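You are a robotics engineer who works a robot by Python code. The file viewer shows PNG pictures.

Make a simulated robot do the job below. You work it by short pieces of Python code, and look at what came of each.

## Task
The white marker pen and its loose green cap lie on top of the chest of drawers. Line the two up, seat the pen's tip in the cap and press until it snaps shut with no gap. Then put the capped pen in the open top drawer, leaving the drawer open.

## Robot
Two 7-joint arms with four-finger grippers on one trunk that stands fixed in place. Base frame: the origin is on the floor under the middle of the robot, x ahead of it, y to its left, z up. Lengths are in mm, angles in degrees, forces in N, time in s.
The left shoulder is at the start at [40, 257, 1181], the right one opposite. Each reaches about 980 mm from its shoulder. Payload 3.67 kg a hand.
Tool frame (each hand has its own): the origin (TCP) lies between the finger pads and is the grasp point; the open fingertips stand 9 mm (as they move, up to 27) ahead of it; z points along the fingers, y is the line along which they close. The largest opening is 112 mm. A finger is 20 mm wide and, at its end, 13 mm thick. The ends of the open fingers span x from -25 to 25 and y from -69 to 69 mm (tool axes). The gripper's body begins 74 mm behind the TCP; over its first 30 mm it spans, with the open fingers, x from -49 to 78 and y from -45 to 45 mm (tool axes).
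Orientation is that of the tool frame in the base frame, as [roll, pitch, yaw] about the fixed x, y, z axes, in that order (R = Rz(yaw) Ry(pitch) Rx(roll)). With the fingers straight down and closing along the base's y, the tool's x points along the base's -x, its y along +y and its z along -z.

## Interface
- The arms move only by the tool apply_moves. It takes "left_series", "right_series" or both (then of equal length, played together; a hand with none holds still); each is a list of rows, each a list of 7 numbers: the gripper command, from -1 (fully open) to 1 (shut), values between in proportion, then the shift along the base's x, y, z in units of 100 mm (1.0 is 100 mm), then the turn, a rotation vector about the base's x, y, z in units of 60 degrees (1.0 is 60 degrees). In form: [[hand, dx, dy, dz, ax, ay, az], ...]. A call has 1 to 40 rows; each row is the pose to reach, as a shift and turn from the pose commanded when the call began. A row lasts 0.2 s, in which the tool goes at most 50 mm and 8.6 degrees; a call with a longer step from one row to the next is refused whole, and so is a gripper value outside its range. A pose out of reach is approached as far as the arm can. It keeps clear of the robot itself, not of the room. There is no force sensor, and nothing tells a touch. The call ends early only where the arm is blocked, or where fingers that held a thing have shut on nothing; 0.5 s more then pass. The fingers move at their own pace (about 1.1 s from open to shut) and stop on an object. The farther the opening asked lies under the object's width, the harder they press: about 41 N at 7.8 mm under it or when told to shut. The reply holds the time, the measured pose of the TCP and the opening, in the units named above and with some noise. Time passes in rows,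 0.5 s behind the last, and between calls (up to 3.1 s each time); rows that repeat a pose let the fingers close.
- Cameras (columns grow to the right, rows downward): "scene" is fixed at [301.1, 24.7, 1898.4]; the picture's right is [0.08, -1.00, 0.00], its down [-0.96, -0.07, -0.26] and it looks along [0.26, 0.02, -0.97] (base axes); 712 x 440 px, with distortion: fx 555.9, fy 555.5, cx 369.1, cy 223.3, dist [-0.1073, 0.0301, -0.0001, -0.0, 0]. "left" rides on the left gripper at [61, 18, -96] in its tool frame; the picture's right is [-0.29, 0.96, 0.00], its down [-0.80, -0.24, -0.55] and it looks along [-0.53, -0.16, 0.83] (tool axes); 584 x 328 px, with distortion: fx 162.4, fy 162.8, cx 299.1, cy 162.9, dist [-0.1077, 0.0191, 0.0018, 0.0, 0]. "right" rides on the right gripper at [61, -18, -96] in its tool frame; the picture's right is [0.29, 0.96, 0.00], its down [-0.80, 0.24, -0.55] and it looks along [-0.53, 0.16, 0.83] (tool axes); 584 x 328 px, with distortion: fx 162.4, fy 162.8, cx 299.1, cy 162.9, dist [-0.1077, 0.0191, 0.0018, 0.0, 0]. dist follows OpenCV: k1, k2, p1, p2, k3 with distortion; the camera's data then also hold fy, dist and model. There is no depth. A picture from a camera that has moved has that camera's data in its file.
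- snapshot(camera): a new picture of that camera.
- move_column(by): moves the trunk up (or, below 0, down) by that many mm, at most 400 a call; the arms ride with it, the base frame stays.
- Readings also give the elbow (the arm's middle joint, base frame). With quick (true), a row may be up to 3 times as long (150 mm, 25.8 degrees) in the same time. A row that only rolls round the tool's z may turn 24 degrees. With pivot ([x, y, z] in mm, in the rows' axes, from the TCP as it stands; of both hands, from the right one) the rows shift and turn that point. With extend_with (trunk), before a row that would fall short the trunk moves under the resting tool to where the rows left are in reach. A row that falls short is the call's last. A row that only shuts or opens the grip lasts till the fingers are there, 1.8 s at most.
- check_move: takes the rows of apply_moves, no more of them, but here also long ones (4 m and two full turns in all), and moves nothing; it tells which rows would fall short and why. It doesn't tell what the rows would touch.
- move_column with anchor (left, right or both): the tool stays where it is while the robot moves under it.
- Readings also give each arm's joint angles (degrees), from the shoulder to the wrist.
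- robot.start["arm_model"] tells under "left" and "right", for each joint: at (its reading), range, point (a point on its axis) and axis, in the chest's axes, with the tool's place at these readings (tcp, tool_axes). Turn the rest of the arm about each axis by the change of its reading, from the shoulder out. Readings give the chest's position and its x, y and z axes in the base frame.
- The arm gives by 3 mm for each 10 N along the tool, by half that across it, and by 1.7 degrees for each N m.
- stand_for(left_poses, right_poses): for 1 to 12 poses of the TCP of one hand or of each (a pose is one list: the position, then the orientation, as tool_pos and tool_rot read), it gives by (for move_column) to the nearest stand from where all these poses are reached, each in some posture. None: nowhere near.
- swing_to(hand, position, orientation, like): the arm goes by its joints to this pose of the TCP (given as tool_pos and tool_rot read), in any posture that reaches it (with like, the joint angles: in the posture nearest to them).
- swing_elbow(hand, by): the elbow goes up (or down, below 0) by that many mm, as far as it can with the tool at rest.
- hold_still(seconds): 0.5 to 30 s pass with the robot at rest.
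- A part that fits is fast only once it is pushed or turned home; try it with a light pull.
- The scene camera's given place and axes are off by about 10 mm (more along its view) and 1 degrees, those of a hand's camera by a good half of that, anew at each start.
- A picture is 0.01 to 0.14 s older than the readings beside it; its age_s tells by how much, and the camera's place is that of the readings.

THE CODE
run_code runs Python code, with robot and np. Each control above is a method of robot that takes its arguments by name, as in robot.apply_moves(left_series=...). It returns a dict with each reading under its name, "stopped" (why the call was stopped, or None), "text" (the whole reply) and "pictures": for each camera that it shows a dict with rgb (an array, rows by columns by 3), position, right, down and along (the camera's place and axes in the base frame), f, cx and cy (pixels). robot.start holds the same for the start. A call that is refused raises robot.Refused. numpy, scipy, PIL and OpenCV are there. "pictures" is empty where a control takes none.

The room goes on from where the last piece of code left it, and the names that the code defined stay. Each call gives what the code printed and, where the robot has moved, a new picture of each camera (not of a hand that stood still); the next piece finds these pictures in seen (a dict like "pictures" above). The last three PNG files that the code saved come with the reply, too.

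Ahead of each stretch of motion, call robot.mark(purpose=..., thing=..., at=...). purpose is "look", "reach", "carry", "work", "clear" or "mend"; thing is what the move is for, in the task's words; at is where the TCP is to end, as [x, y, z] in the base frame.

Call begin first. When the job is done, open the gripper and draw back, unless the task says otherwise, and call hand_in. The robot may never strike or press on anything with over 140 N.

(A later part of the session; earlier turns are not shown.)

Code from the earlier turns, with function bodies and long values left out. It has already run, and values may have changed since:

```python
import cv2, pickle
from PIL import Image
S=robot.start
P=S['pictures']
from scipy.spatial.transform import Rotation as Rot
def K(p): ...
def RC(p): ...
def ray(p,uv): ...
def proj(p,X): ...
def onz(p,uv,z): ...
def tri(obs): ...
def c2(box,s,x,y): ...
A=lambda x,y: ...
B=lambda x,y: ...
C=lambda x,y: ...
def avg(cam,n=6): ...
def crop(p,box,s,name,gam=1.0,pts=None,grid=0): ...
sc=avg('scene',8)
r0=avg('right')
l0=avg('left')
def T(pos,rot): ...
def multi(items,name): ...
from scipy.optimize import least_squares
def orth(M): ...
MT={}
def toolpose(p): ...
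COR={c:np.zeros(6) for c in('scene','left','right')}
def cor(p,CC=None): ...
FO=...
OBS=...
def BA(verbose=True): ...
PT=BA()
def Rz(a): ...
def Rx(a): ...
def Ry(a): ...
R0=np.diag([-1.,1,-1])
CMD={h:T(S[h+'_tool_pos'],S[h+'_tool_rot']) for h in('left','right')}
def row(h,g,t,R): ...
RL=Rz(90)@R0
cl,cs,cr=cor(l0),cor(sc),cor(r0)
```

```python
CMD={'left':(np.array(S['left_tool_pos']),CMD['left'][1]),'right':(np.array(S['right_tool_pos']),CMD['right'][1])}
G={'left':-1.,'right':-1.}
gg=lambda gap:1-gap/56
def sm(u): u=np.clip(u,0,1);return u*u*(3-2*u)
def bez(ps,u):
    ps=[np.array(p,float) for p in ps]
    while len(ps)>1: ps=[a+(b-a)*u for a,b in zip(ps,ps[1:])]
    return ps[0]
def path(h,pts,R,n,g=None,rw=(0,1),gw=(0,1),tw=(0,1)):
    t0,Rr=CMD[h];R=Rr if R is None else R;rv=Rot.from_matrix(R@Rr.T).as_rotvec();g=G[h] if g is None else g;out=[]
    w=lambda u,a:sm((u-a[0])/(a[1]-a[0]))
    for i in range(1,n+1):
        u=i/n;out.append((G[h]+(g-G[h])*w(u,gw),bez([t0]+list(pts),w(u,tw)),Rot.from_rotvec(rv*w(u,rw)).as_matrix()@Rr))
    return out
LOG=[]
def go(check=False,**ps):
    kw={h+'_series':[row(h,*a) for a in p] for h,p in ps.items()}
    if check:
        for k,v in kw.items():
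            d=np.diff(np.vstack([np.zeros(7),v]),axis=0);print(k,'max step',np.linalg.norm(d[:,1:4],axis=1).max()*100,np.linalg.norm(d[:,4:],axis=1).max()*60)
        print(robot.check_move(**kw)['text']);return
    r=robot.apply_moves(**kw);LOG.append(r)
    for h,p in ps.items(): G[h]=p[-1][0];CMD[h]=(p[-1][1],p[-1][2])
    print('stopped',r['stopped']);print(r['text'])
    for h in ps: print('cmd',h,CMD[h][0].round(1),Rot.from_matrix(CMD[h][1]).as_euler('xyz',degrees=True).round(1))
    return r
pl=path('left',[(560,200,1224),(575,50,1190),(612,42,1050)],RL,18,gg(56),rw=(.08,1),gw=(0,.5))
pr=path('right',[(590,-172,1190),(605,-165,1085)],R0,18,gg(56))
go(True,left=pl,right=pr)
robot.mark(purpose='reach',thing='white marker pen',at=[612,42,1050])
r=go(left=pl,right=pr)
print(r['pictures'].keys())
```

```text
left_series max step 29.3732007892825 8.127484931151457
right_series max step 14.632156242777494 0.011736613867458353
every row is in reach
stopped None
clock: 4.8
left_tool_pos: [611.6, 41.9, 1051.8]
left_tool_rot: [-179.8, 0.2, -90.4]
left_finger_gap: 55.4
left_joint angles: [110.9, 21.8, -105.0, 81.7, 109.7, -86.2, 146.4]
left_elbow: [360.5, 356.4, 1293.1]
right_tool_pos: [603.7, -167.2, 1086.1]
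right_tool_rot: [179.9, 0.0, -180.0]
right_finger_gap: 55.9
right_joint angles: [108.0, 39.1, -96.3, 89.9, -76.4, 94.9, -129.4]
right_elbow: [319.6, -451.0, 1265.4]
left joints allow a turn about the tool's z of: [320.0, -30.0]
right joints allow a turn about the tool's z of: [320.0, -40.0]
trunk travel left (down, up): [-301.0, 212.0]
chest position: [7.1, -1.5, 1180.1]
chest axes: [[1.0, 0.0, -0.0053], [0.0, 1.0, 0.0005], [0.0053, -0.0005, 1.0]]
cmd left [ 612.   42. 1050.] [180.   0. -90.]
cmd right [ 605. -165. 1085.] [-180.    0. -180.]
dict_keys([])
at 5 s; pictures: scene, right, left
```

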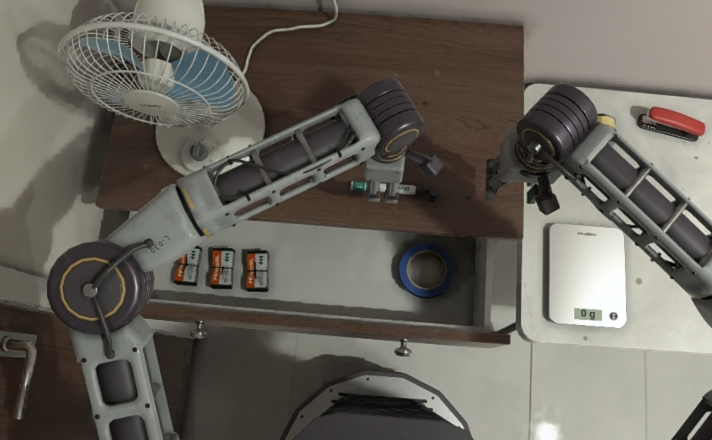

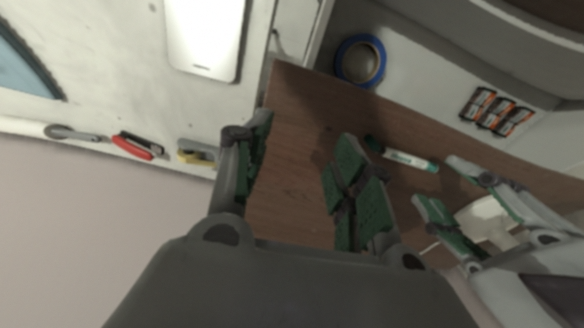

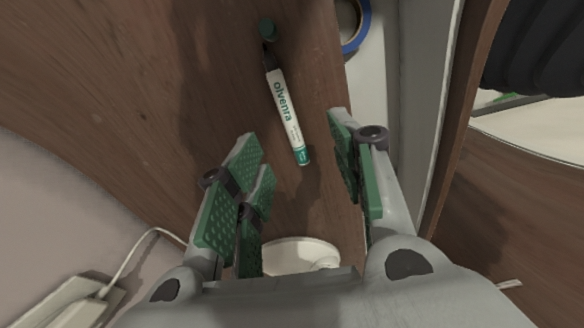

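```python
_avg=avg
def avg(cam,n=5):
    q=_avg(cam,n);q['cam']=cam;return q
l1=avg('left');r1=avg('right');s1=avg('scene')
for h,p in(('left',l1),('right',r1)):
    t,R=T(r[h+'_tool_pos'],r[h+'_tool_rot'])
    print(h,(R.T@(p['position']-t)).round(2),toolpose(p)[0].round(1),Rot.from_matrix(toolpose(p)[1]).as_euler('xyz',degrees=True).round(2))
X=np.array(list(PT.values()))
print(proj(cor(l1),X).round(1),proj(cor(r1),X).round(1))
multi([(l1,(245,5,305,95),10,.6,None,5),(l1,(275,110,325,180),10,.7,None,5)],'a.png')
crop(r1,(315,100,450,185),10,'b.png',.6,None,5)
crop(r1,(395,140,510,240),9,'c.png',.7,None,5)
```

```text
left [ 61.59  18.92 -98.58] [ 610.9   41.4 1052.2] [179.96   0.22 -90.23]
right [ 60.1  -16.73 -95.33] [ 604.1 -164.9 1087.5] [ 1.7980e+02  9.0000e-02 -1.7994e+02]
[[ 3.0900e+02  1.6590e+02]
 [ 2.7730e+02  7.1600e+01]
 [ 2.7200e+02  3.1300e+01]
 [ 2.7640e+02  3.6300e+01]
 [ 2.4430e+02 -4.5600e+01]
 [-5.9000e+00 -6.5912e+03]
 [ 3.6740e+02  2.7840e+02]
 [-1.5699e+03 -5.7430e+02]] [[437.6 165.8]
 [383.9 147.8]
 [375.3 143.4]
 [367.5 134.4]
 [328.3 125.1]
 [274.8  57.2]
 [629.  189.7]
 [239.9 239.7]]
at 5 s; pictures: a.png, b.png, c.png
```

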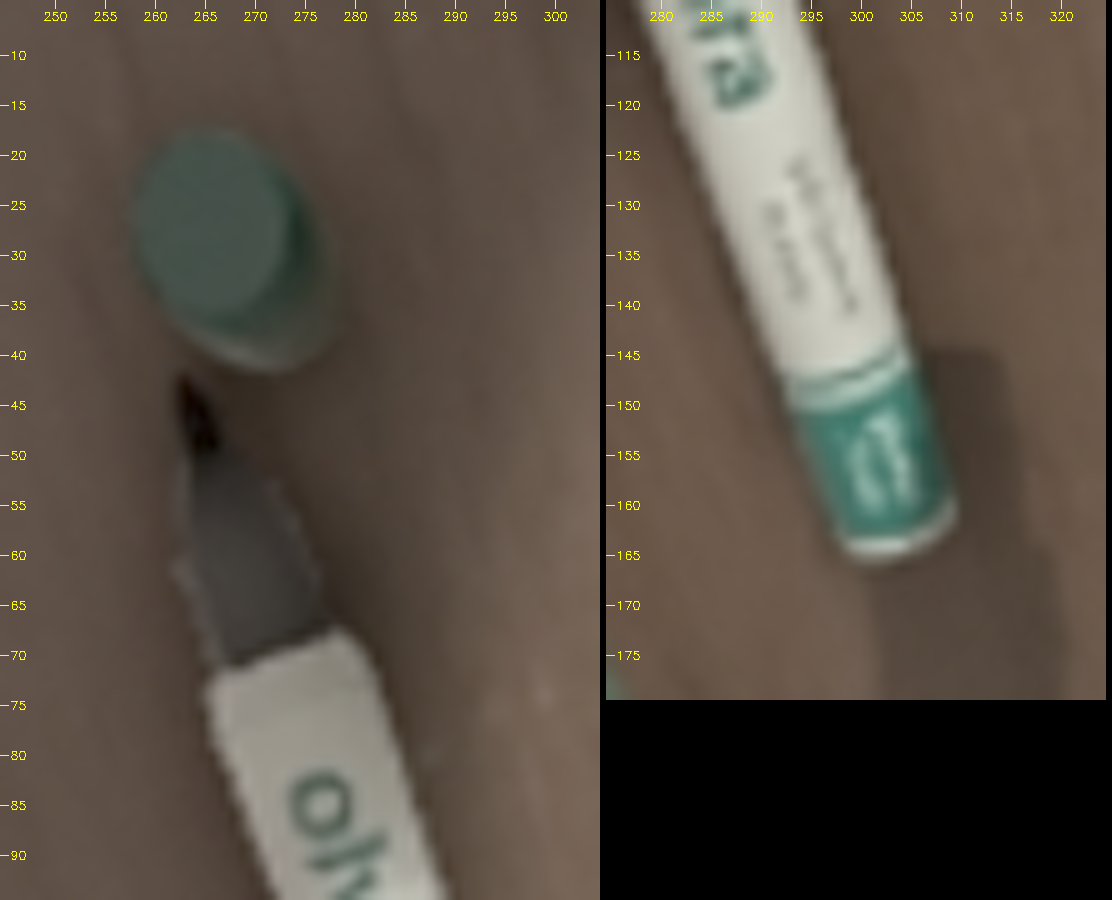

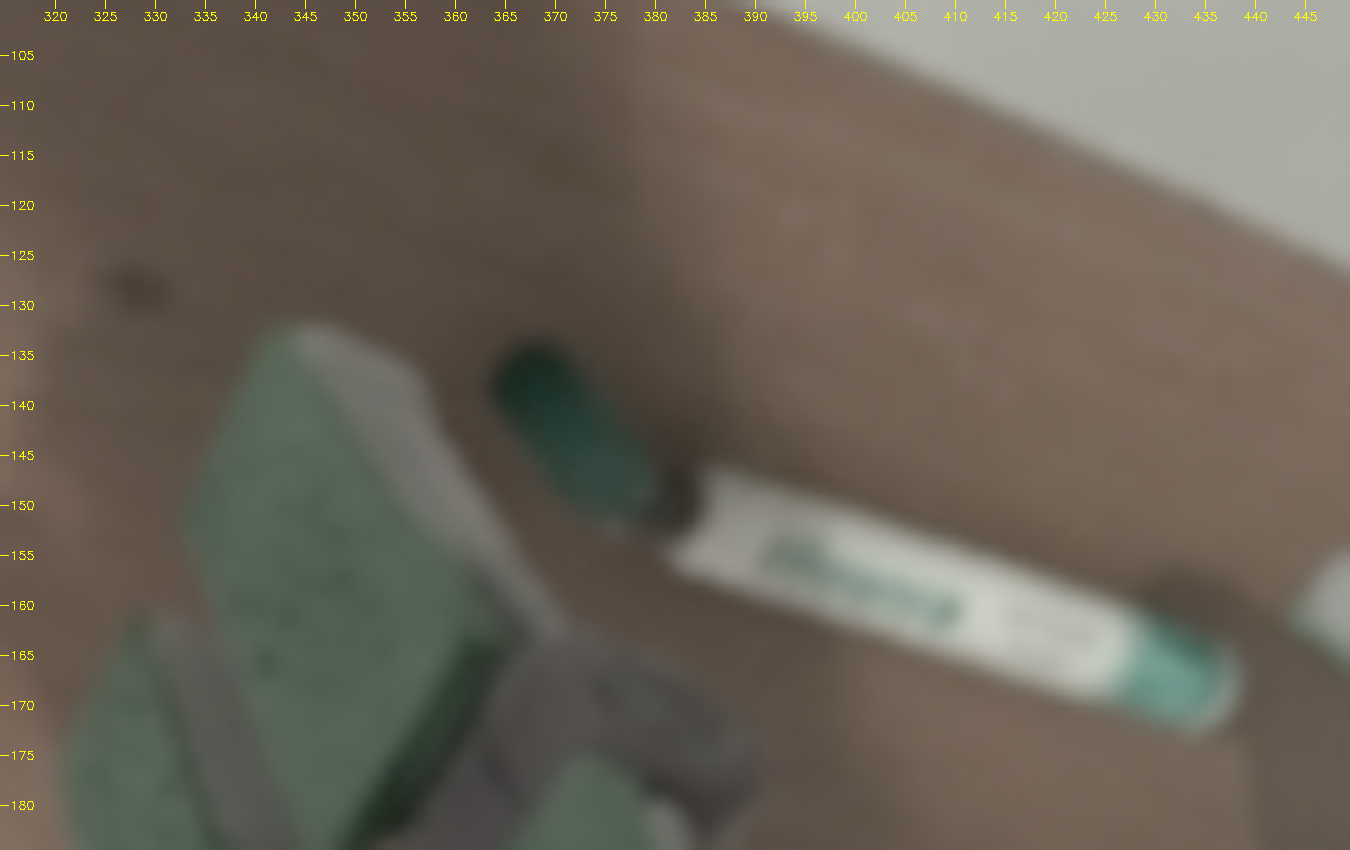

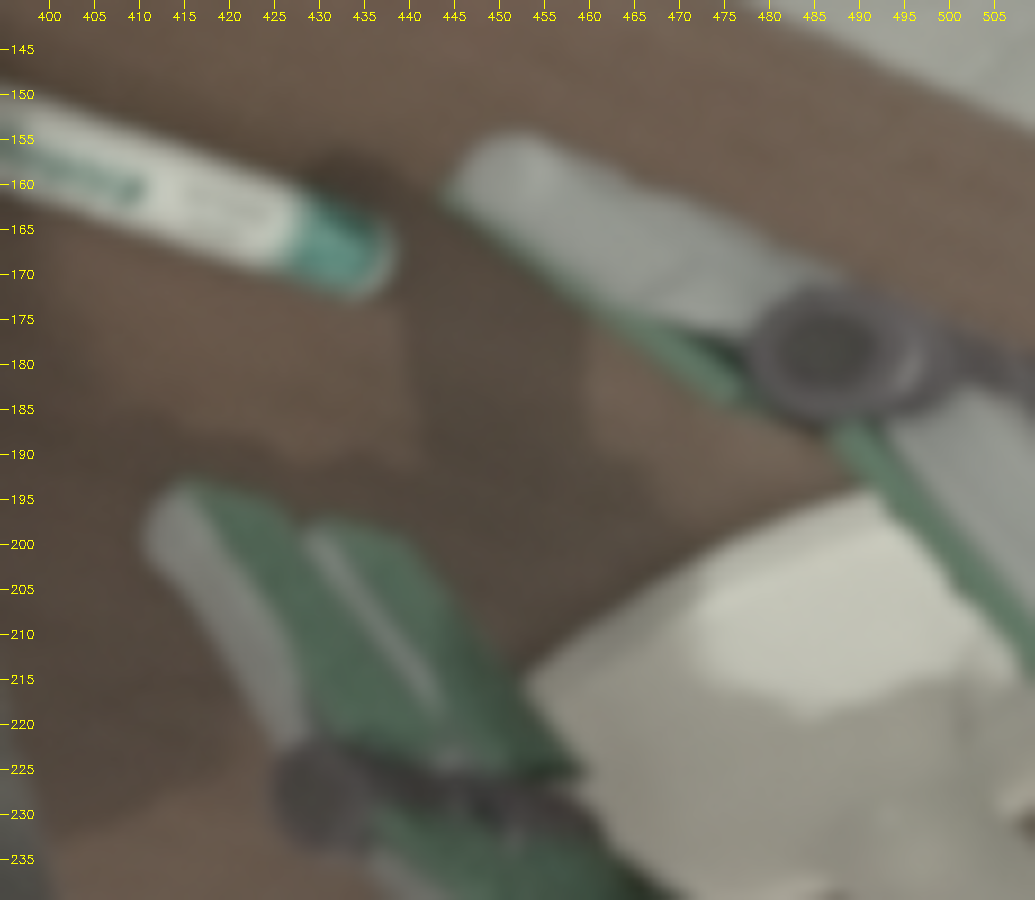

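```python
multi([(l1,(205,120,290,230),8,.7,None,10),(l1,(315,95,400,225),8,.7,None,10)],'a.png')
multi([(r1,(235,45,300,190),6,.7,None,10),(r1,(310,125,375,225),8,.7,None,10)],'b.png')
crop(l1,(0,0,584,328),2,'c.png',.7,None,20)
```

```text
at 5 s; pictures: a.png, b.png, c.png
```

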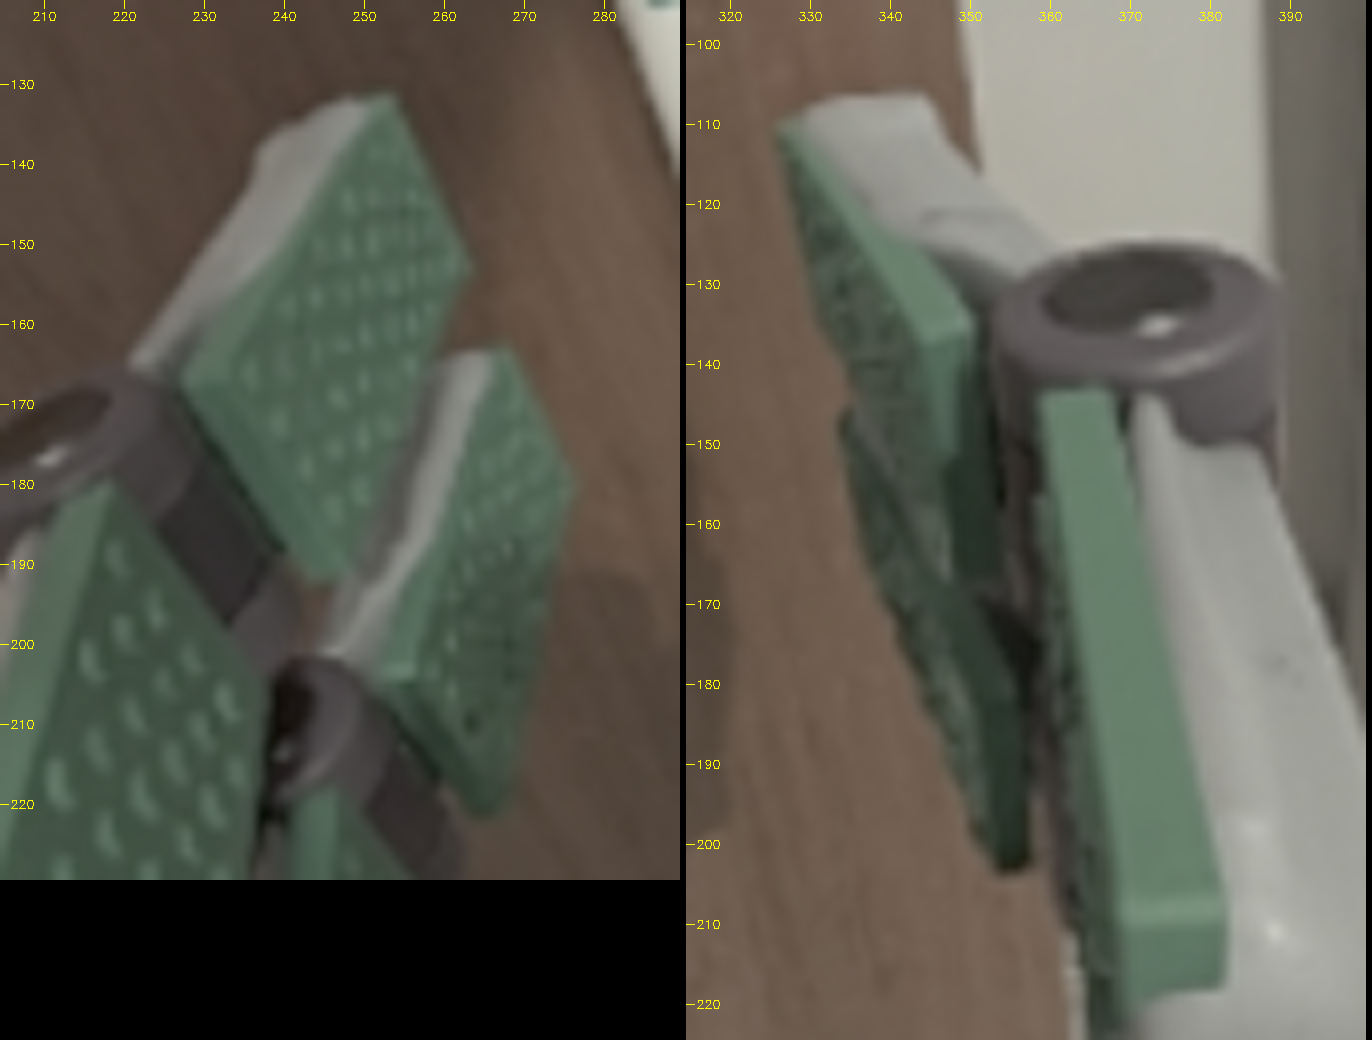

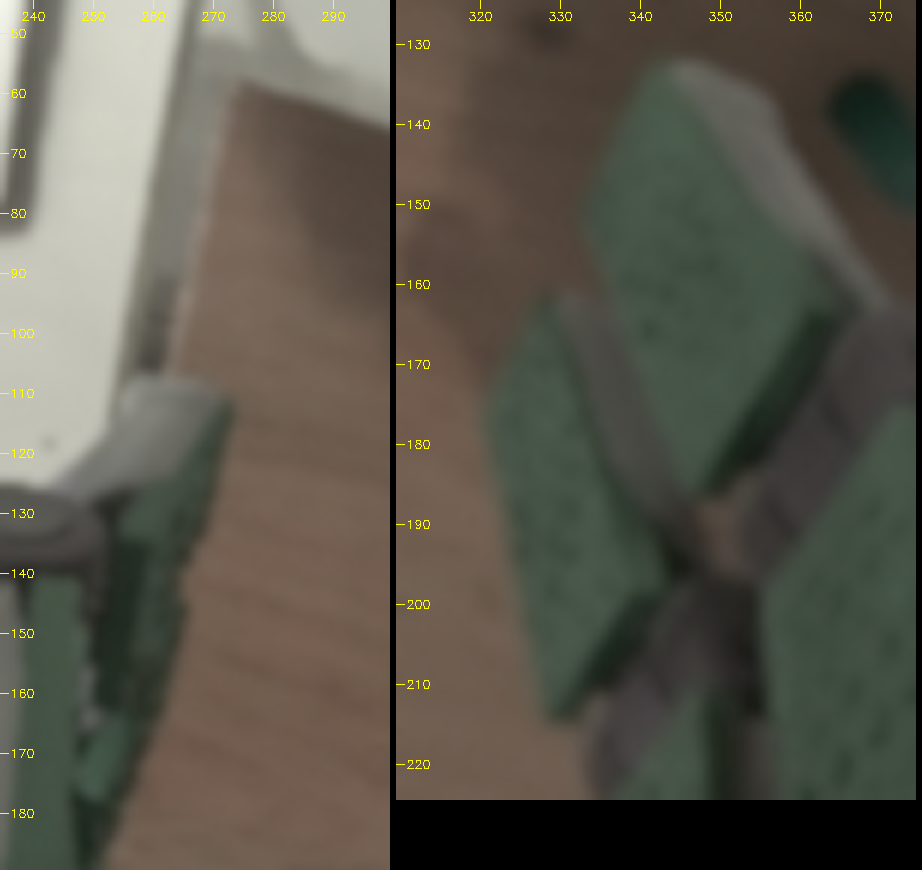

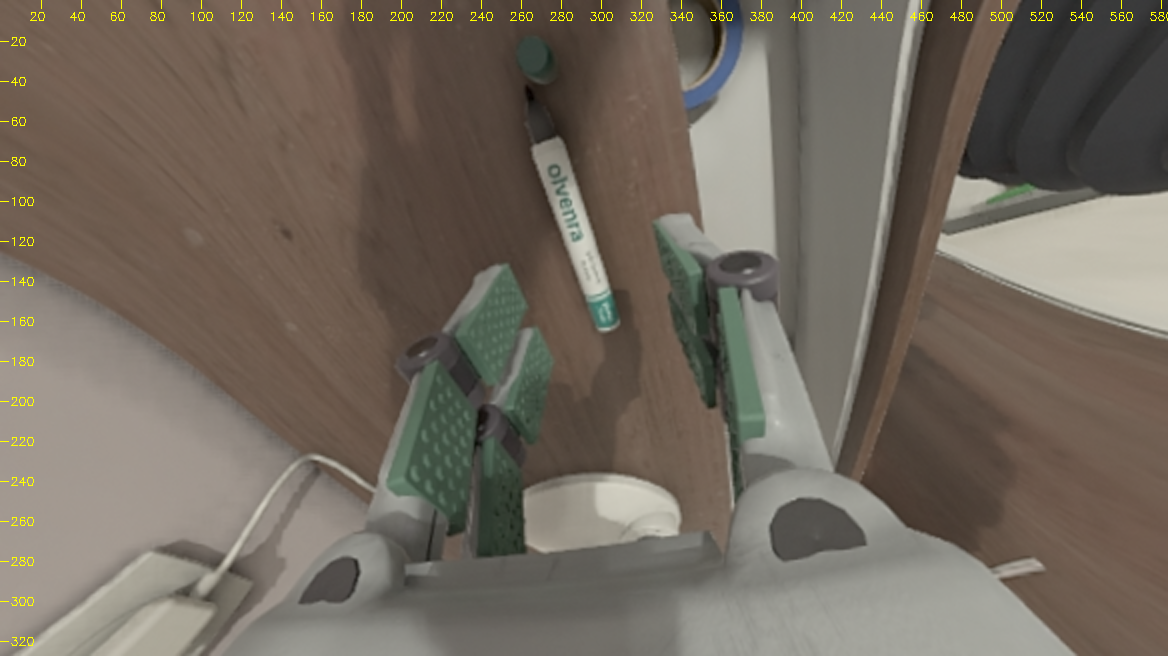

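```python
MT={'left':(np.array([61,18.,-96.5]),orth(np.array([[-0.2873,0.9578,0],[-0.7975,-0.2392,-0.554],[-0.5306,-0.1592,0.8325]]).T)),
    'right':(np.array([61,-18.,-96.5]),orth(np.array([[0.2873,0.9578,0],[-0.7975,0.2392,-0.554],[-0.5306,0.1592,0.8325]]).T))}
def blob(p,uv,sg,s=1.3,w=4):
    a=p['f32'].mean(2);d=sg*(cv2.GaussianBlur(a,(0,0),s)-cv2.GaussianBlur(a,(0,0),3*s))
    u,v=int(round(uv[0])),int(round(uv[1]));b=cv2.resize(d[v-w:v+w+1,u-w:u+w+1],None,fx=10,fy=10,interpolation=cv2.INTER_CUBIC)
    j,i=np.unravel_index(b.argmax(),b.shape);return (round(u-w+(i+.5)/10-.5,2),round(v-w+(j+.5)/10-.5,2))
V={'sc':sc,'l0':l0,'r0':r0,'l1':l1,'r1':r1}
# tool pose estimates: mean of reading and camera-derived
TP={}
def addview(n,p,rd):
    V[n]=p;h=p['cam'];t,R=toolpose(p);t2,R2=T(rd[h+'_tool_pos'],rd[h+'_tool_rot']);TP[n]=((t+t2)/2,orth(R+R2));print(n,t.round(1),t2)
addview('l0',l0,S);addview('r0',r0,S);addview('l1',l1,r);addview('r1',r1,r)
OBS={'butt':[('sc',A(190,230)),('r0',B(828,443)),('l0',C(838,215)),('l1',(303.5,161.8)),('r1',(435.7,168.2))],
'shoulder':[('sc',A(772,272)),('r0',B(368,305)),('l0',C(395,363)),('l1',(272.3,69.8)),('r1',(384,151))],
'captop':[('sc',(433.6,192.2)),('r0',B(280,262)),('l0',C(200,415)),('l1',(265.3,26.7)),('r1',(375,147.5))],
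'capbot':[('sc',(431.5,198.1)),('r0',B(240,205)),('l0',C(290,350)),('l1',(271,33.5)),('r1',(367.6,138))],
'knot1':[(v,blob(V[v],uv,-1)) for v,uv in[('sc',(468,197.7)),('r0',(314.8,120.8)),('l0',(157.6,156.1)),('r1',(328,128.3))]],
'knot2':[(v,blob(V[v],uv,-1)) for v,uv in[('sc',(424.7,102.7)),('r0',(320.5,182)),('l1',(142.3,116))]],
'spotA':[(v,blob(V[v],uv,1,2)) for v,uv in[('sc',(437,73)),('r0',(308,194.5)),('l1',(96,118))]],
'spotB':[(v,blob(V[v],uv,1,2)) for v,uv in[('sc',(395,74.5)),('l1',(145,163))]],
'FR':[('sc',(522,237)),('r0',(283,81)),('l0',(118,146)),('r1',(273.3,57.7))],
'FL':[('sc',(96,206)),('r0',(504,166)),('l0',(424,43))],
'BR':[('sc',(523.5,26)),('r0',(254,207.5))]}
ONTAB=['capbot','knot1','knot2','spotA','spotB','FR','FL','BR']
FO2=[('l0' if p is l0 else 'r0',)*2+('112',a,uv) for p,a,uv in FO]
FO2+=[('l1','l1','56',a,uv) for a,uv in[((25,-1,0),(253.6,131)),((5,-1,0),(263.6,153)),((-5,-1,0),(268.2,163)),((-25,-1,0),(276.6,180)),((25,-1,1),(232.3,166.5)),((5,-1,1),(247,192)),((-5,-1,1),(256,203.5)),((-25,-1,1),(267.5,221)),((25,1,0),(325.7,110.3)),((-5,1,0),(333.5,146.5)),((25,1,1),(343.8,136.5)),((-25,1,1),(353,203.8))]]
FO2+=[('r1','r1','56',a,uv) for a,uv in[((25,1,0),(341.3,131.5)),((5,1,0),(332.3,151.7)),((-5,1,0),(327.7,160.7)),((-25,1,0),(320,177)),((25,1,1),(361.5,163.5)),((-25,1,1),(328.5,214.7)),((25,-1,0),(273.6,111.3)),((-5,-1,0),(265.8,145))]]
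FO2+=[('r1','l1','56',a,uv) for a,uv in[((25,-1,0),(416,193)),((-25,-1,0),(439.7,199.7)),((25,1,0),(443.3,161.5))]]
PAR={'scene':(np.zeros(6),[8,8,14,.8,.8,.8]),'left':(np.zeros(6),[4,4,7,.5,.5,.5]),'right':(np.zeros(6),[4,4,7,.5,.5,.5]),
 'fx':(np.array([25,5,45.]),[.7,.7,10]),'g112':(np.array([56,9.]),[.3,.6]),'g56':(np.array([28,23.]),[.5,5]),'tab':(np.array([945.]),[50])}
EST={}
def tp(n,E=None):
    e=(E or EST).get('v'+n,np.zeros(6));t,R=TP[n];return t+e[:3],Rot.from_rotvec(np.radians(e[3:])).as_matrix()@R
def camat(p,t,R,E=None):
    m,Rm=MT[p['cam']];q=dict(p);q['position']=t+R@m;q['right'],q['down'],q['along']=(R@Rm).T;return cor(q,E or EST)
def cam(n,E=None):
    p=V[n]
    return cor(p,E or EST) if p['cam']=='scene' else camat(p,*tp(n,E),E)
def BA():
    for n in TP: PAR.setdefault('v'+n,(np.zeros(6),[.8]*3+[.12]*3))
    for k in PAR: EST.setdefault(k,PAR[k][0].copy())
    for n in OBS:
        if n not in PAR: PAR[n]=(tri([(cam(v),uv) for v,uv in OBS[n]])[0],[500]*3);EST[n]=PAR[n][0].copy()
    keys=list(PAR);ix=np.cumsum([0]+[len(PAR[k][0]) for k in keys])
    un=lambda x:{k:x[ix[i]:ix[i+1]] for i,k in enumerate(keys)}
    def res(x,show=False):
        E=un(x);CS={n:cam(n,E) for n in V};TT={n:tp(n,E) for n in TP};L={n:[] for n in V}
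        for n in OBS:
            for v,uv in OBS[n]: L[v].append((E[n],uv,n))
        for v,w,g,(a,s,b),uv in FO2:
            t,R=TT[w];f=E['fx'];gq=E['g'+g]
            L[v].append((t+R@[np.sign(a)*(f[0] if abs(a)>10 else f[1]),s*gq[0],gq[1]-b*f[2]],uv,(w,a,s,b)))
        r=[]
        for v,l in L.items():
            if not l: continue
            e=proj(CS[v],[a[0] for a in l])-np.array([a[1] for a in l]);r.append(e.ravel()/.5)
            if show: print(v,'rms',np.sqrt((e**2).mean()).round(2),[(a[2],b.round(1).tolist()) for a,b in zip(l,e) if abs(b).max()>1])
        r.append([(E[n][2]-E['tab'][0])/(1.5 if n.isupper() else .4) for n in ONTAB])
        r.append((E['captop']-E['capbot'])[:2]/.3);r.append([(E['butt'][2]-E['shoulder'][2])/.4])
        for k in keys: r.append((E[k]-PAR[k][0])/PAR[k][1])
        return np.concatenate(r)
    s=least_squares(res,np.concatenate([EST[k] for k in keys]),loss='soft_l1',f_scale=2.5,x_scale='jac',max_nfev=40)
    EST.update(un(s.x));sd=un(np.sqrt(np.diag(np.linalg.inv(s.jac.T@s.jac))));res(s.x,True)
    for k in keys: print(k,EST[k].round(2),sd[k].round(1))
np.set_printoptions(suppress=True,linewidth=200)
BA()
```

```text
l0 [ 577.3  309.3 1225.9] [ 577.4  308.9 1224.2]
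r0 [ 559.5 -176.2 1246.7] [ 558.7 -175.1 1249.1]
l1 [ 610.5   41.4 1053.9] [ 611.6   41.9 1051.8]
r1 [ 604.9 -166.  1085.1] [ 603.7 -167.2 1086.1]
sc rms 0.24 []
l0 rms 0.65 [(('l0', 25, -1, 1), [-0.8, -1.0]), (('l0', -25, -1, 1), [0.4, 1.6]), (('l0', 5, 1, 0), [0.7, -1.5]), (('l0', -25, 1, 0), [0.6, -1.5]), (('l0', 25, 1, 1), [-1.4, 0.8]), (('l0', 5, 1, 1), [-1.0, 0.4])]
r0 rms 0.54 [('butt', [-1.3, 0.3]), ('spotA', [0.1, 1.4]), (('r0', 25, -1, 1), [1.2, 0.8]), (('r0', 5, 1, 0), [1.1, -0.3]), (('r0', -25, 1, 1), [-0.2, 1.1])]
l1 rms 0.75 [('butt', [1.1, 1.0]), (('l1', -25, -1, 0), [-1.1, -0.2]), (('l1', 5, -1, 1), [2.0, -0.1]), (('l1', -25, -1, 1), [0.9, 1.2]), (('l1', 25, 1, 0), [1.4, -0.2]), (('l1', 25, 1, 1), [-1.3, 0.2]), (('l1', -25, 1, 1), [-0.2, 1.5])]
r1 rms 0.58 [(('r1', 25, 1, 1), [-1.7, -0.5]), (('r1', -25, 1, 1), [-1.2, 0.5]), (('l1', 25, 1, 0), [1.6, -0.5])]
scene [  3.3   -7.17 -19.33  -0.37  -1.17  -0.04] [5.2 5.8 3.1 0.3 0.3 0.1]
left [-0.47 -2.86  7.68  0.3   0.69  0.01] [0.3 0.4 0.7 0.1 0.1 0.1]
right [-2.5  -1.71 -1.18 -0.05  0.75 -0.3 ] [0.4 0.5 0.8 0.2 0.1 0.1]
fx [24.05  5.08 45.18] [0.1 0.1 0.3]
g112 [55.95  8.92] [0.3 0.6]
g56 [28.31 25.11] [0.2 0.6]
tab [948.21] [1.5]
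vl0 [ 0.96 -0.26  0.39 -0.15 -0.09  0.07] [0.8 0.8 0.7 0.1 0.1 0.1]
vr0 [ 0.35 -0.5   0.52 -0.04 -0.17 -0.01] [0.7 0.7 0.8 0.1 0.1 0.1]
vl1 [-0.46  0.02 -0.21  0.07  0.11 -0.04] [0.6 0.6 0.7 0.1 0.1 0.1]
vr1 [-0.9   0.8  -0.81 -0.05  0.    0.09] [0.6 0.7 0.7 0.1 0.1 0.1]
butt [618.65  99.49 960.33] [0.8 1.  1.3]
shoulder [619.15 -16.82 960.29] [0.7 0.7 1.3]
captop [610.34 -48.82 980.91] [0.7 0.7 1.4]
capbot [610.38 -48.61 948.31] [0.7 0.7 1.5]
knot1 [ 615.9  -115.07  948.25] [0.9 0.8 1.5]
knot2 [800.7  -24.57 948.2 ] [1.5 0.9 1.6]
spotA [866.49 -45.48 948.24] [1.8 1.  1.6]
spotB [856.29  34.75 948.19] [1.8 1.1 1.6]
FR [ 548.81 -215.98  947.04] [0.9 0.9 2. ]
FL [547.47 578.29 947.94] [1.4 2.5 2.1]
BR [ 988.35 -215.91  947.89] [2.9 1.6 2.1]
at 5 s; pictures: none, as the robot has not moved
```

```python
from scipy.ndimage import map_coordinates,gaussian_filter1d
def sil(c,a,b,rad,s):
    ax=(b-a)/np.linalg.norm(b-a);X=a+(b-a)*s;d=X-c['position'];d-=ax*(d@ax);D=np.linalg.norm(d);d/=D;n=np.cross(ax,d)
    k=rad/D;return [X+rad*(sg*n*np.sqrt(1-k*k)-d*k) for sg in(1,-1)],X
def edges(c,a,b,rad,ss,w=3,sign=-1,ch=None,sides=(0,1),thr=2):
    im=c['f32'].mean(2) if ch is None else c['f32']@np.array(ch);out=[]
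    for s in ss:
        E,X=sil(c,a,b,rad,s);E2,_=sil(c,a,b,rad,s+.01);u0=proj(c,X)[0]
        for j in sides:
            u=proj(c,E[j])[0];tg=proj(c,E2[j])[0]-u;n=np.array([tg[1],-tg[0]]);n/=np.linalg.norm(n);n*=np.sign(n@(u-u0))
            tt=np.arange(-w,w,.1);pp=u+tt[:,None]*n;v=map_coordinates(im,[pp[:,1],pp[:,0]],order=3)
            g=sign*gaussian_filter1d(v,4,order=1)*10;i=g.argmax()
            if 2<i<len(tt)-3 and g[i]>thr: out.append(pp[i])
    return out
def ldist(c,uvs,a,b):
    ax=(b-a)/np.linalg.norm(b-a);o=[]
    for uv in uvs:
        p,d=ray(c,uv);n=np.cross(ax,d);n/=np.linalg.norm(n);o.append((a-p)@n)
    return np.array(o)
a,b=EST['shoulder'],EST['butt']
ED={n:edges(cam(n),a,b,8.7,np.linspace(.08,.7,14),w=2.5) for n in('sc','l0','r0','l1','r1')}
def f(x,ns): return np.concatenate([abs(ldist(cam(n),ED[n],np.array([x[0],a[1],x[2]]),np.array([x[1],b[1],x[2]])))-x[3] for n in ns])
for ns in(['l1','r1'],['l1','sc'],list(ED)):
    s=least_squares(f,[619,619,958,8.7],args=(ns,),loss='soft_l1',f_scale=.3);print(ns,s.x.round(2))
for n in ED:
    d=ldist(cam(n),ED[n],np.array([619,a[1],957]),np.array([619,b[1],957]));print(n,np.median(d[d>0]).round(2),np.median(d[d<0]).round(2))
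c=cam('l1')
for nm,uv in[('tip',(262.5,41.5)),('nibbase',(265,50)),('neckL',(262,61)),('neckR',(274.5,57)),('neckL2',(265.5,71)),('neckR2',(277.3,67))]: print(nm,onz(c,uv,957).round(1))
for uv in[(257.6,27),(273,27),(265,17.3),(265.3,36)]: print(onz(c,uv,981).round(1))
```

```text
['l1', 'r1'] [619.66 619.14 960.01   8.32]
['l1', 'sc'] [619.55 619.65 959.24   8.27]
['sc', 'l0', 'r0', 'l1', 'r1'] [619.47 619.42 959.98   8.43]
sc 9.61 -7.09
l0 9.61 -7.64
r0 11.04 -7.1
l1 9.16 -7.42
r1 10.02 -7.11
tip [619.8 -43.2 957. ]
nibbase [620.2 -35.7 957. ]
neckL [626.7 -27.5 957. ]
neckR [613.6 -27.  957. ]
neckL2 [626.8 -17.8 957. ]
neckR2 [614.1 -17.6 957. ]
[616.2 -50.8 981. ]
[604.4 -46.9 981. ]
[608.1 -55.2 981. ]
[612.6 -42.9 981. ]
at 5 s; pictures: none, as the robot has not moved
```

```python
def ortho(c,xr,yr,z,st=1.):
    xs=np.arange(xr[1],xr[0],-st);ys=np.arange(yr[1],yr[0],-st);XX,YY=np.meshgrid(xs,ys,indexing='ij')
    uv=proj(c,np.c_[XX.ravel(),YY.ravel(),np.full(XX.size,z)]).astype(np.float32).reshape(*XX.shape,2)
    return cv2.remap(c['f32'],uv[...,0],uv[...,1],cv2.INTER_CUBIC)
ims=[ortho(cam(n),(530,700),(-130,170),950,.5) for n in('l1','r1','l0','sc')]
Image.fromarray((np.clip(np.vstack([np.hstack(ims[:2]),np.hstack(ims[2:])])/170,0,1)**.8*255).astype(np.uint8)).save('a.png')
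# front edge x per view for assumed heights
for z in(946,949,952):
    o=[]
    for n in('l1','r1','l0','r0','sc'):
        im=ortho(cam(n),(535,565),(10,90),z,.25).mean(2).mean(1);g=gaussian_filter1d(im,2,order=1);o.append(565-.25*g.argmax())
    print(z,o)
```

```text
946 [np.float64(546.25), np.float64(546.25), np.float64(550.25), np.float64(545.75), np.float64(542.75)]
949 [np.float64(547.0), np.float64(546.25), np.float64(550.0), np.float64(545.25), np.float64(542.0)]
952 [np.float64(547.75), np.float64(546.0), np.float64(549.75), np.float64(545.0), np.float64(541.25)]
at 5 s; pictures: a.png
```

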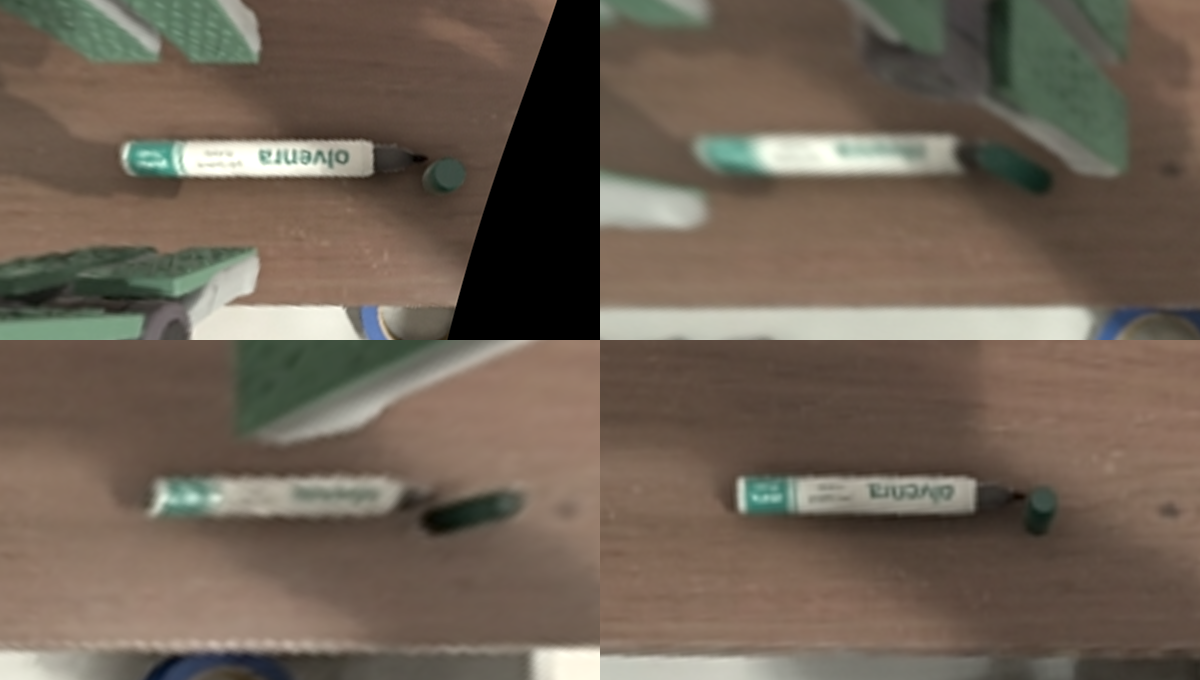

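```python
robot.mark(purpose='reach',thing='white marker pen',at=[620,28,980])
r=go(left=path('left',[(620.5,28.5,1020),(620.5,28.5,980)],Rz(90.2)@R0,7,gg(38)))
l2=avg('left');r2=avg('right');addview('l2',l2,r);addview('r2',r2,r)
crop(l2,(200,0,380,250),4,'a.png',.7,None,10)
crop(r2,(350,120,480,210),10,'b.png',.6,None,5)
```

```text
stopped None
clock: 6.6
left_tool_pos: [620.6, 27.3, 982.8]
left_tool_rot: [-179.7, 0.2, -89.9]
left_finger_gap: 38.6
left_joint angles: [105.8, 19.1, -107.9, 80.1, 106.5, -80.5, 147.3]
left_elbow: [374.9, 343.5, 1263.6]
right_tool_pos: [603.6, -167.3, 1086.1]
right_tool_rot: [179.9, 0.0, -180.0]
right_finger_gap: 55.9
right_joint angles: [108.0, 39.1, -96.3, 89.9, -76.4, 95.0, -129.3]
right_elbow: [319.6, -451.0, 1265.4]
left joints allow a turn about the tool's z of: [320.0, -30.0]
trunk travel left (down, up): [-301.0, 212.0]
chest position: [7.2, -1.6, 1180.2]
chest axes: [[1.0, 0.0, -0.0054], [0.0, 1.0, 0.0006], [0.0054, -0.0006, 1.0]]
cmd left [620.5  28.5 980. ] [180.    0.  -89.8]
l2 [620.3  27.5 983.5] [620.6  27.3 982.8]
r2 [ 604.8 -166.2 1085. ] [ 603.6 -167.3 1086.1]
at 7 s; pictures: scene, left, a.png, b.png
```

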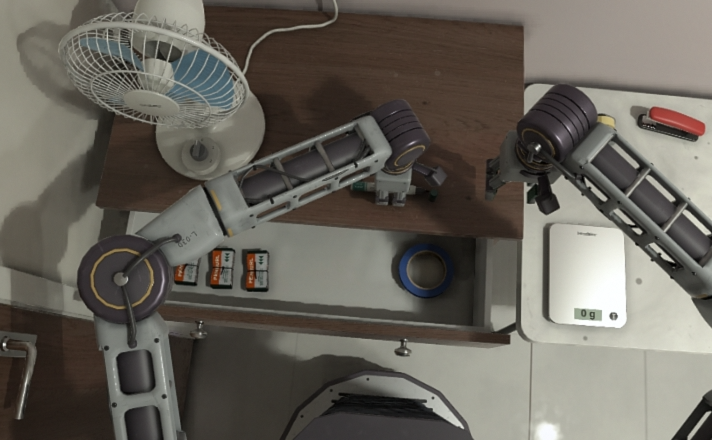

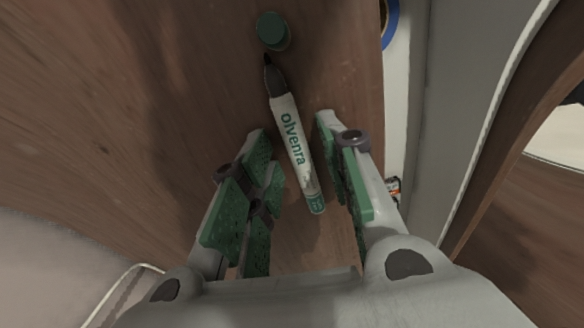

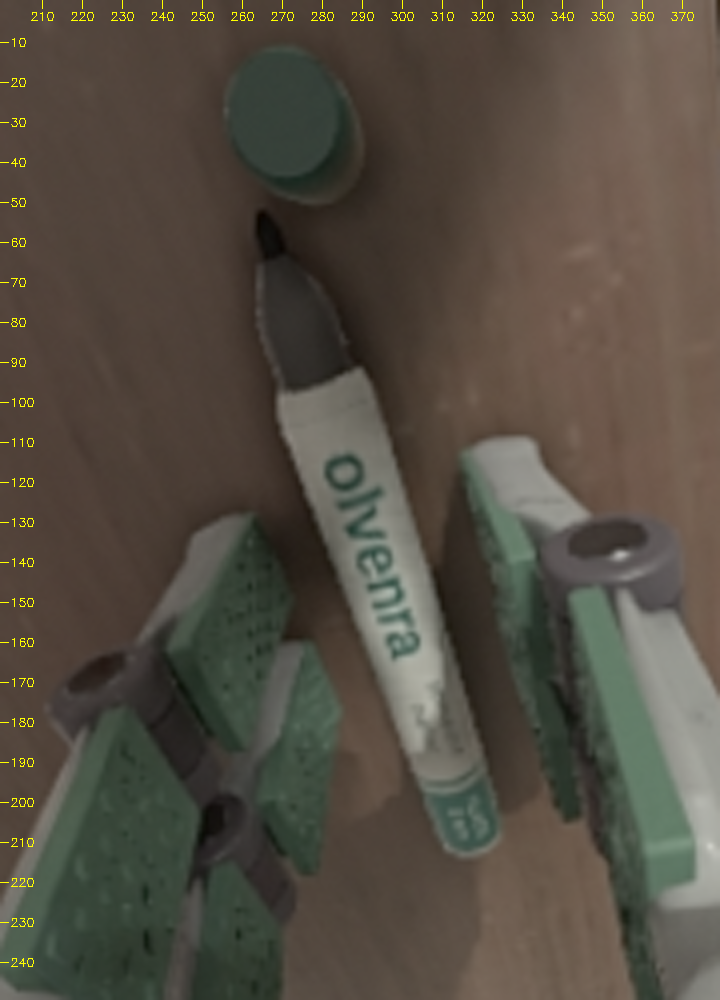

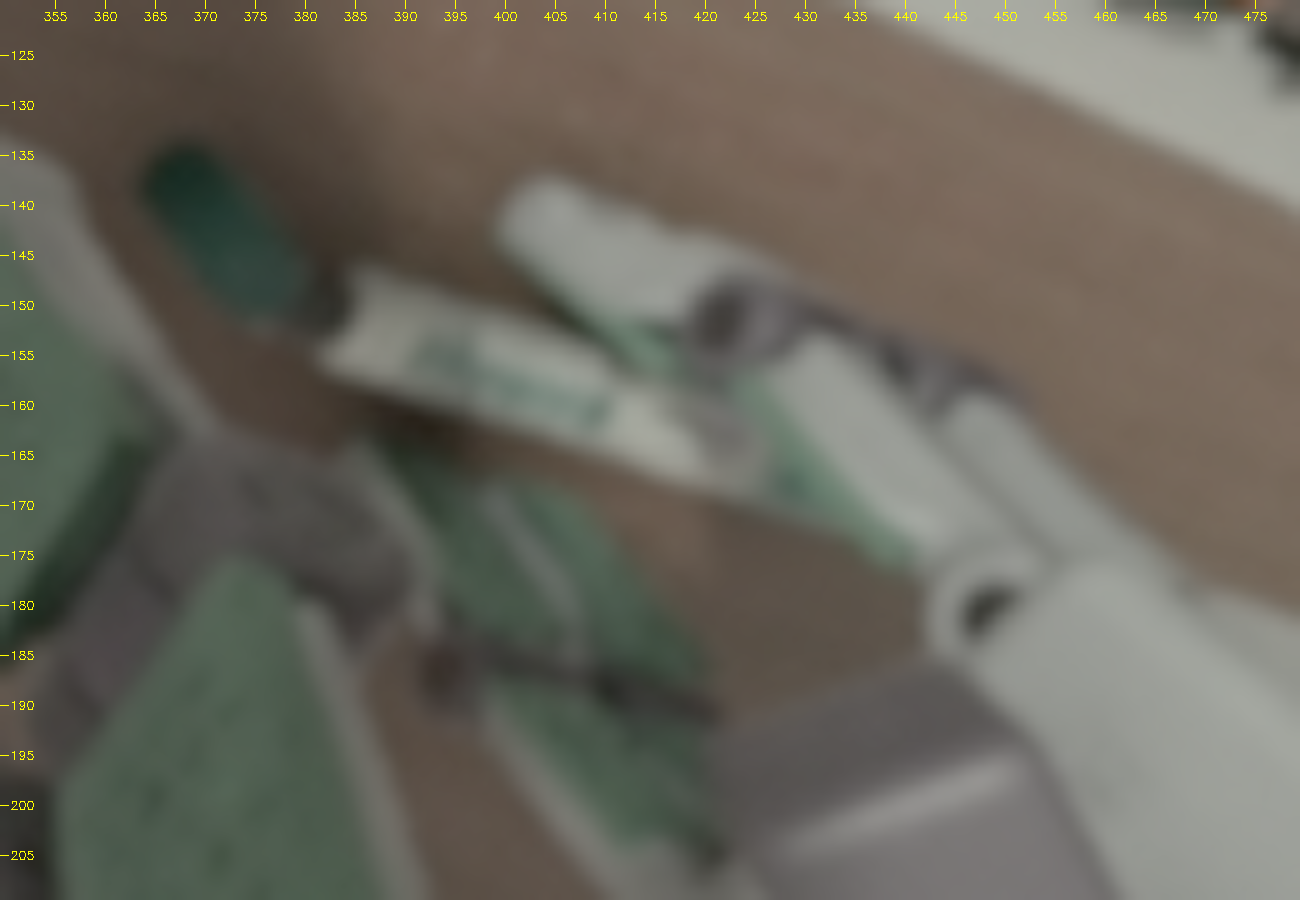

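```python
del V['r2'],TP['r2']
c=cam('l2')
print({n:proj(c,EST[n])[0].round(1).tolist() for n in('butt','shoulder','captop','capbot','knot2','spotA','spotB')})
multi([(l2,(245,0,305,110),8,.6,None,5),(l2,(255,105,335,220),8,.7,None,5)],'a.png')
# wood grain match l1 vs l2
from scipy.optimize import minimize
def hp(c,xr,yr,z):
    a=np.log(ortho(c,xr,yr,z,.5).mean(2)+1);return cv2.GaussianBlur(a,(0,0),1.5)-cv2.GaussianBlur(a,(0,0),6)
def match(n1,n2,x,y,z,w=14,s=5):
    a=hp(cam(n1),(x-w-s,x+w+s),(y-w-s,y+w+s),z);b=hp(cam(n2),(x-w-s,x+w+s),(y-w-s,y+w+s),z)[2*s:-2*s,2*s:-2*s]
    m=cv2.resize(cv2.matchTemplate(a,b,cv2.TM_CCOEFF_NORMED),None,fx=5,fy=5,interpolation=cv2.INTER_CUBIC);i,j=np.unravel_index(m.argmax(),m.shape)
    return round(float(m.max()),2),np.array([-((i+.5)/5-.5-2*s)*.5,-((j+.5)/5-.5-2*s)*.5,0])
for x,y in[(573,-20),(660,-20),(690,-30),(720,0),(800,-24),(750,-30),(650,-45)]: print(x,y,match('l1','l2',x,y,950))
Image.fromarray((np.clip(np.hstack([ortho(cam(n),(530,880),(-100,120),950,.5) for n in('l1','l2','sc')])/150,0,1)*255).astype(np.uint8)).save('b.png')
```

```text
{'butt': [319.8, 209.3], 'shoulder': [280.9, 93.0], 'captop': [272.2, 27.0], 'capbot': [279.4, 36.4], 'knot2': [105.3, 147.7], 'spotA': [32.3, 146.9], 'spotB': [117.9, 199.9]}
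573 -20 (0.98, array([-1.2, -0.3,  0. ]))
660 -20 (0.97, array([-1.3, -0.3,  0. ]))
690 -30 (0.89, array([-1.6, -0.8,  0. ]))
720 0 (0.95, array([-1.7, -0.7,  0. ]))
800 -24 (1.0, array([-2.2, -0.6,  0. ]))
750 -30 (0.91, array([-1.8, -0.7,  0. ]))
650 -45 (0.94, array([-1.4, -0.3,  0. ]))
at 7 s; pictures: a.png, b.png
```

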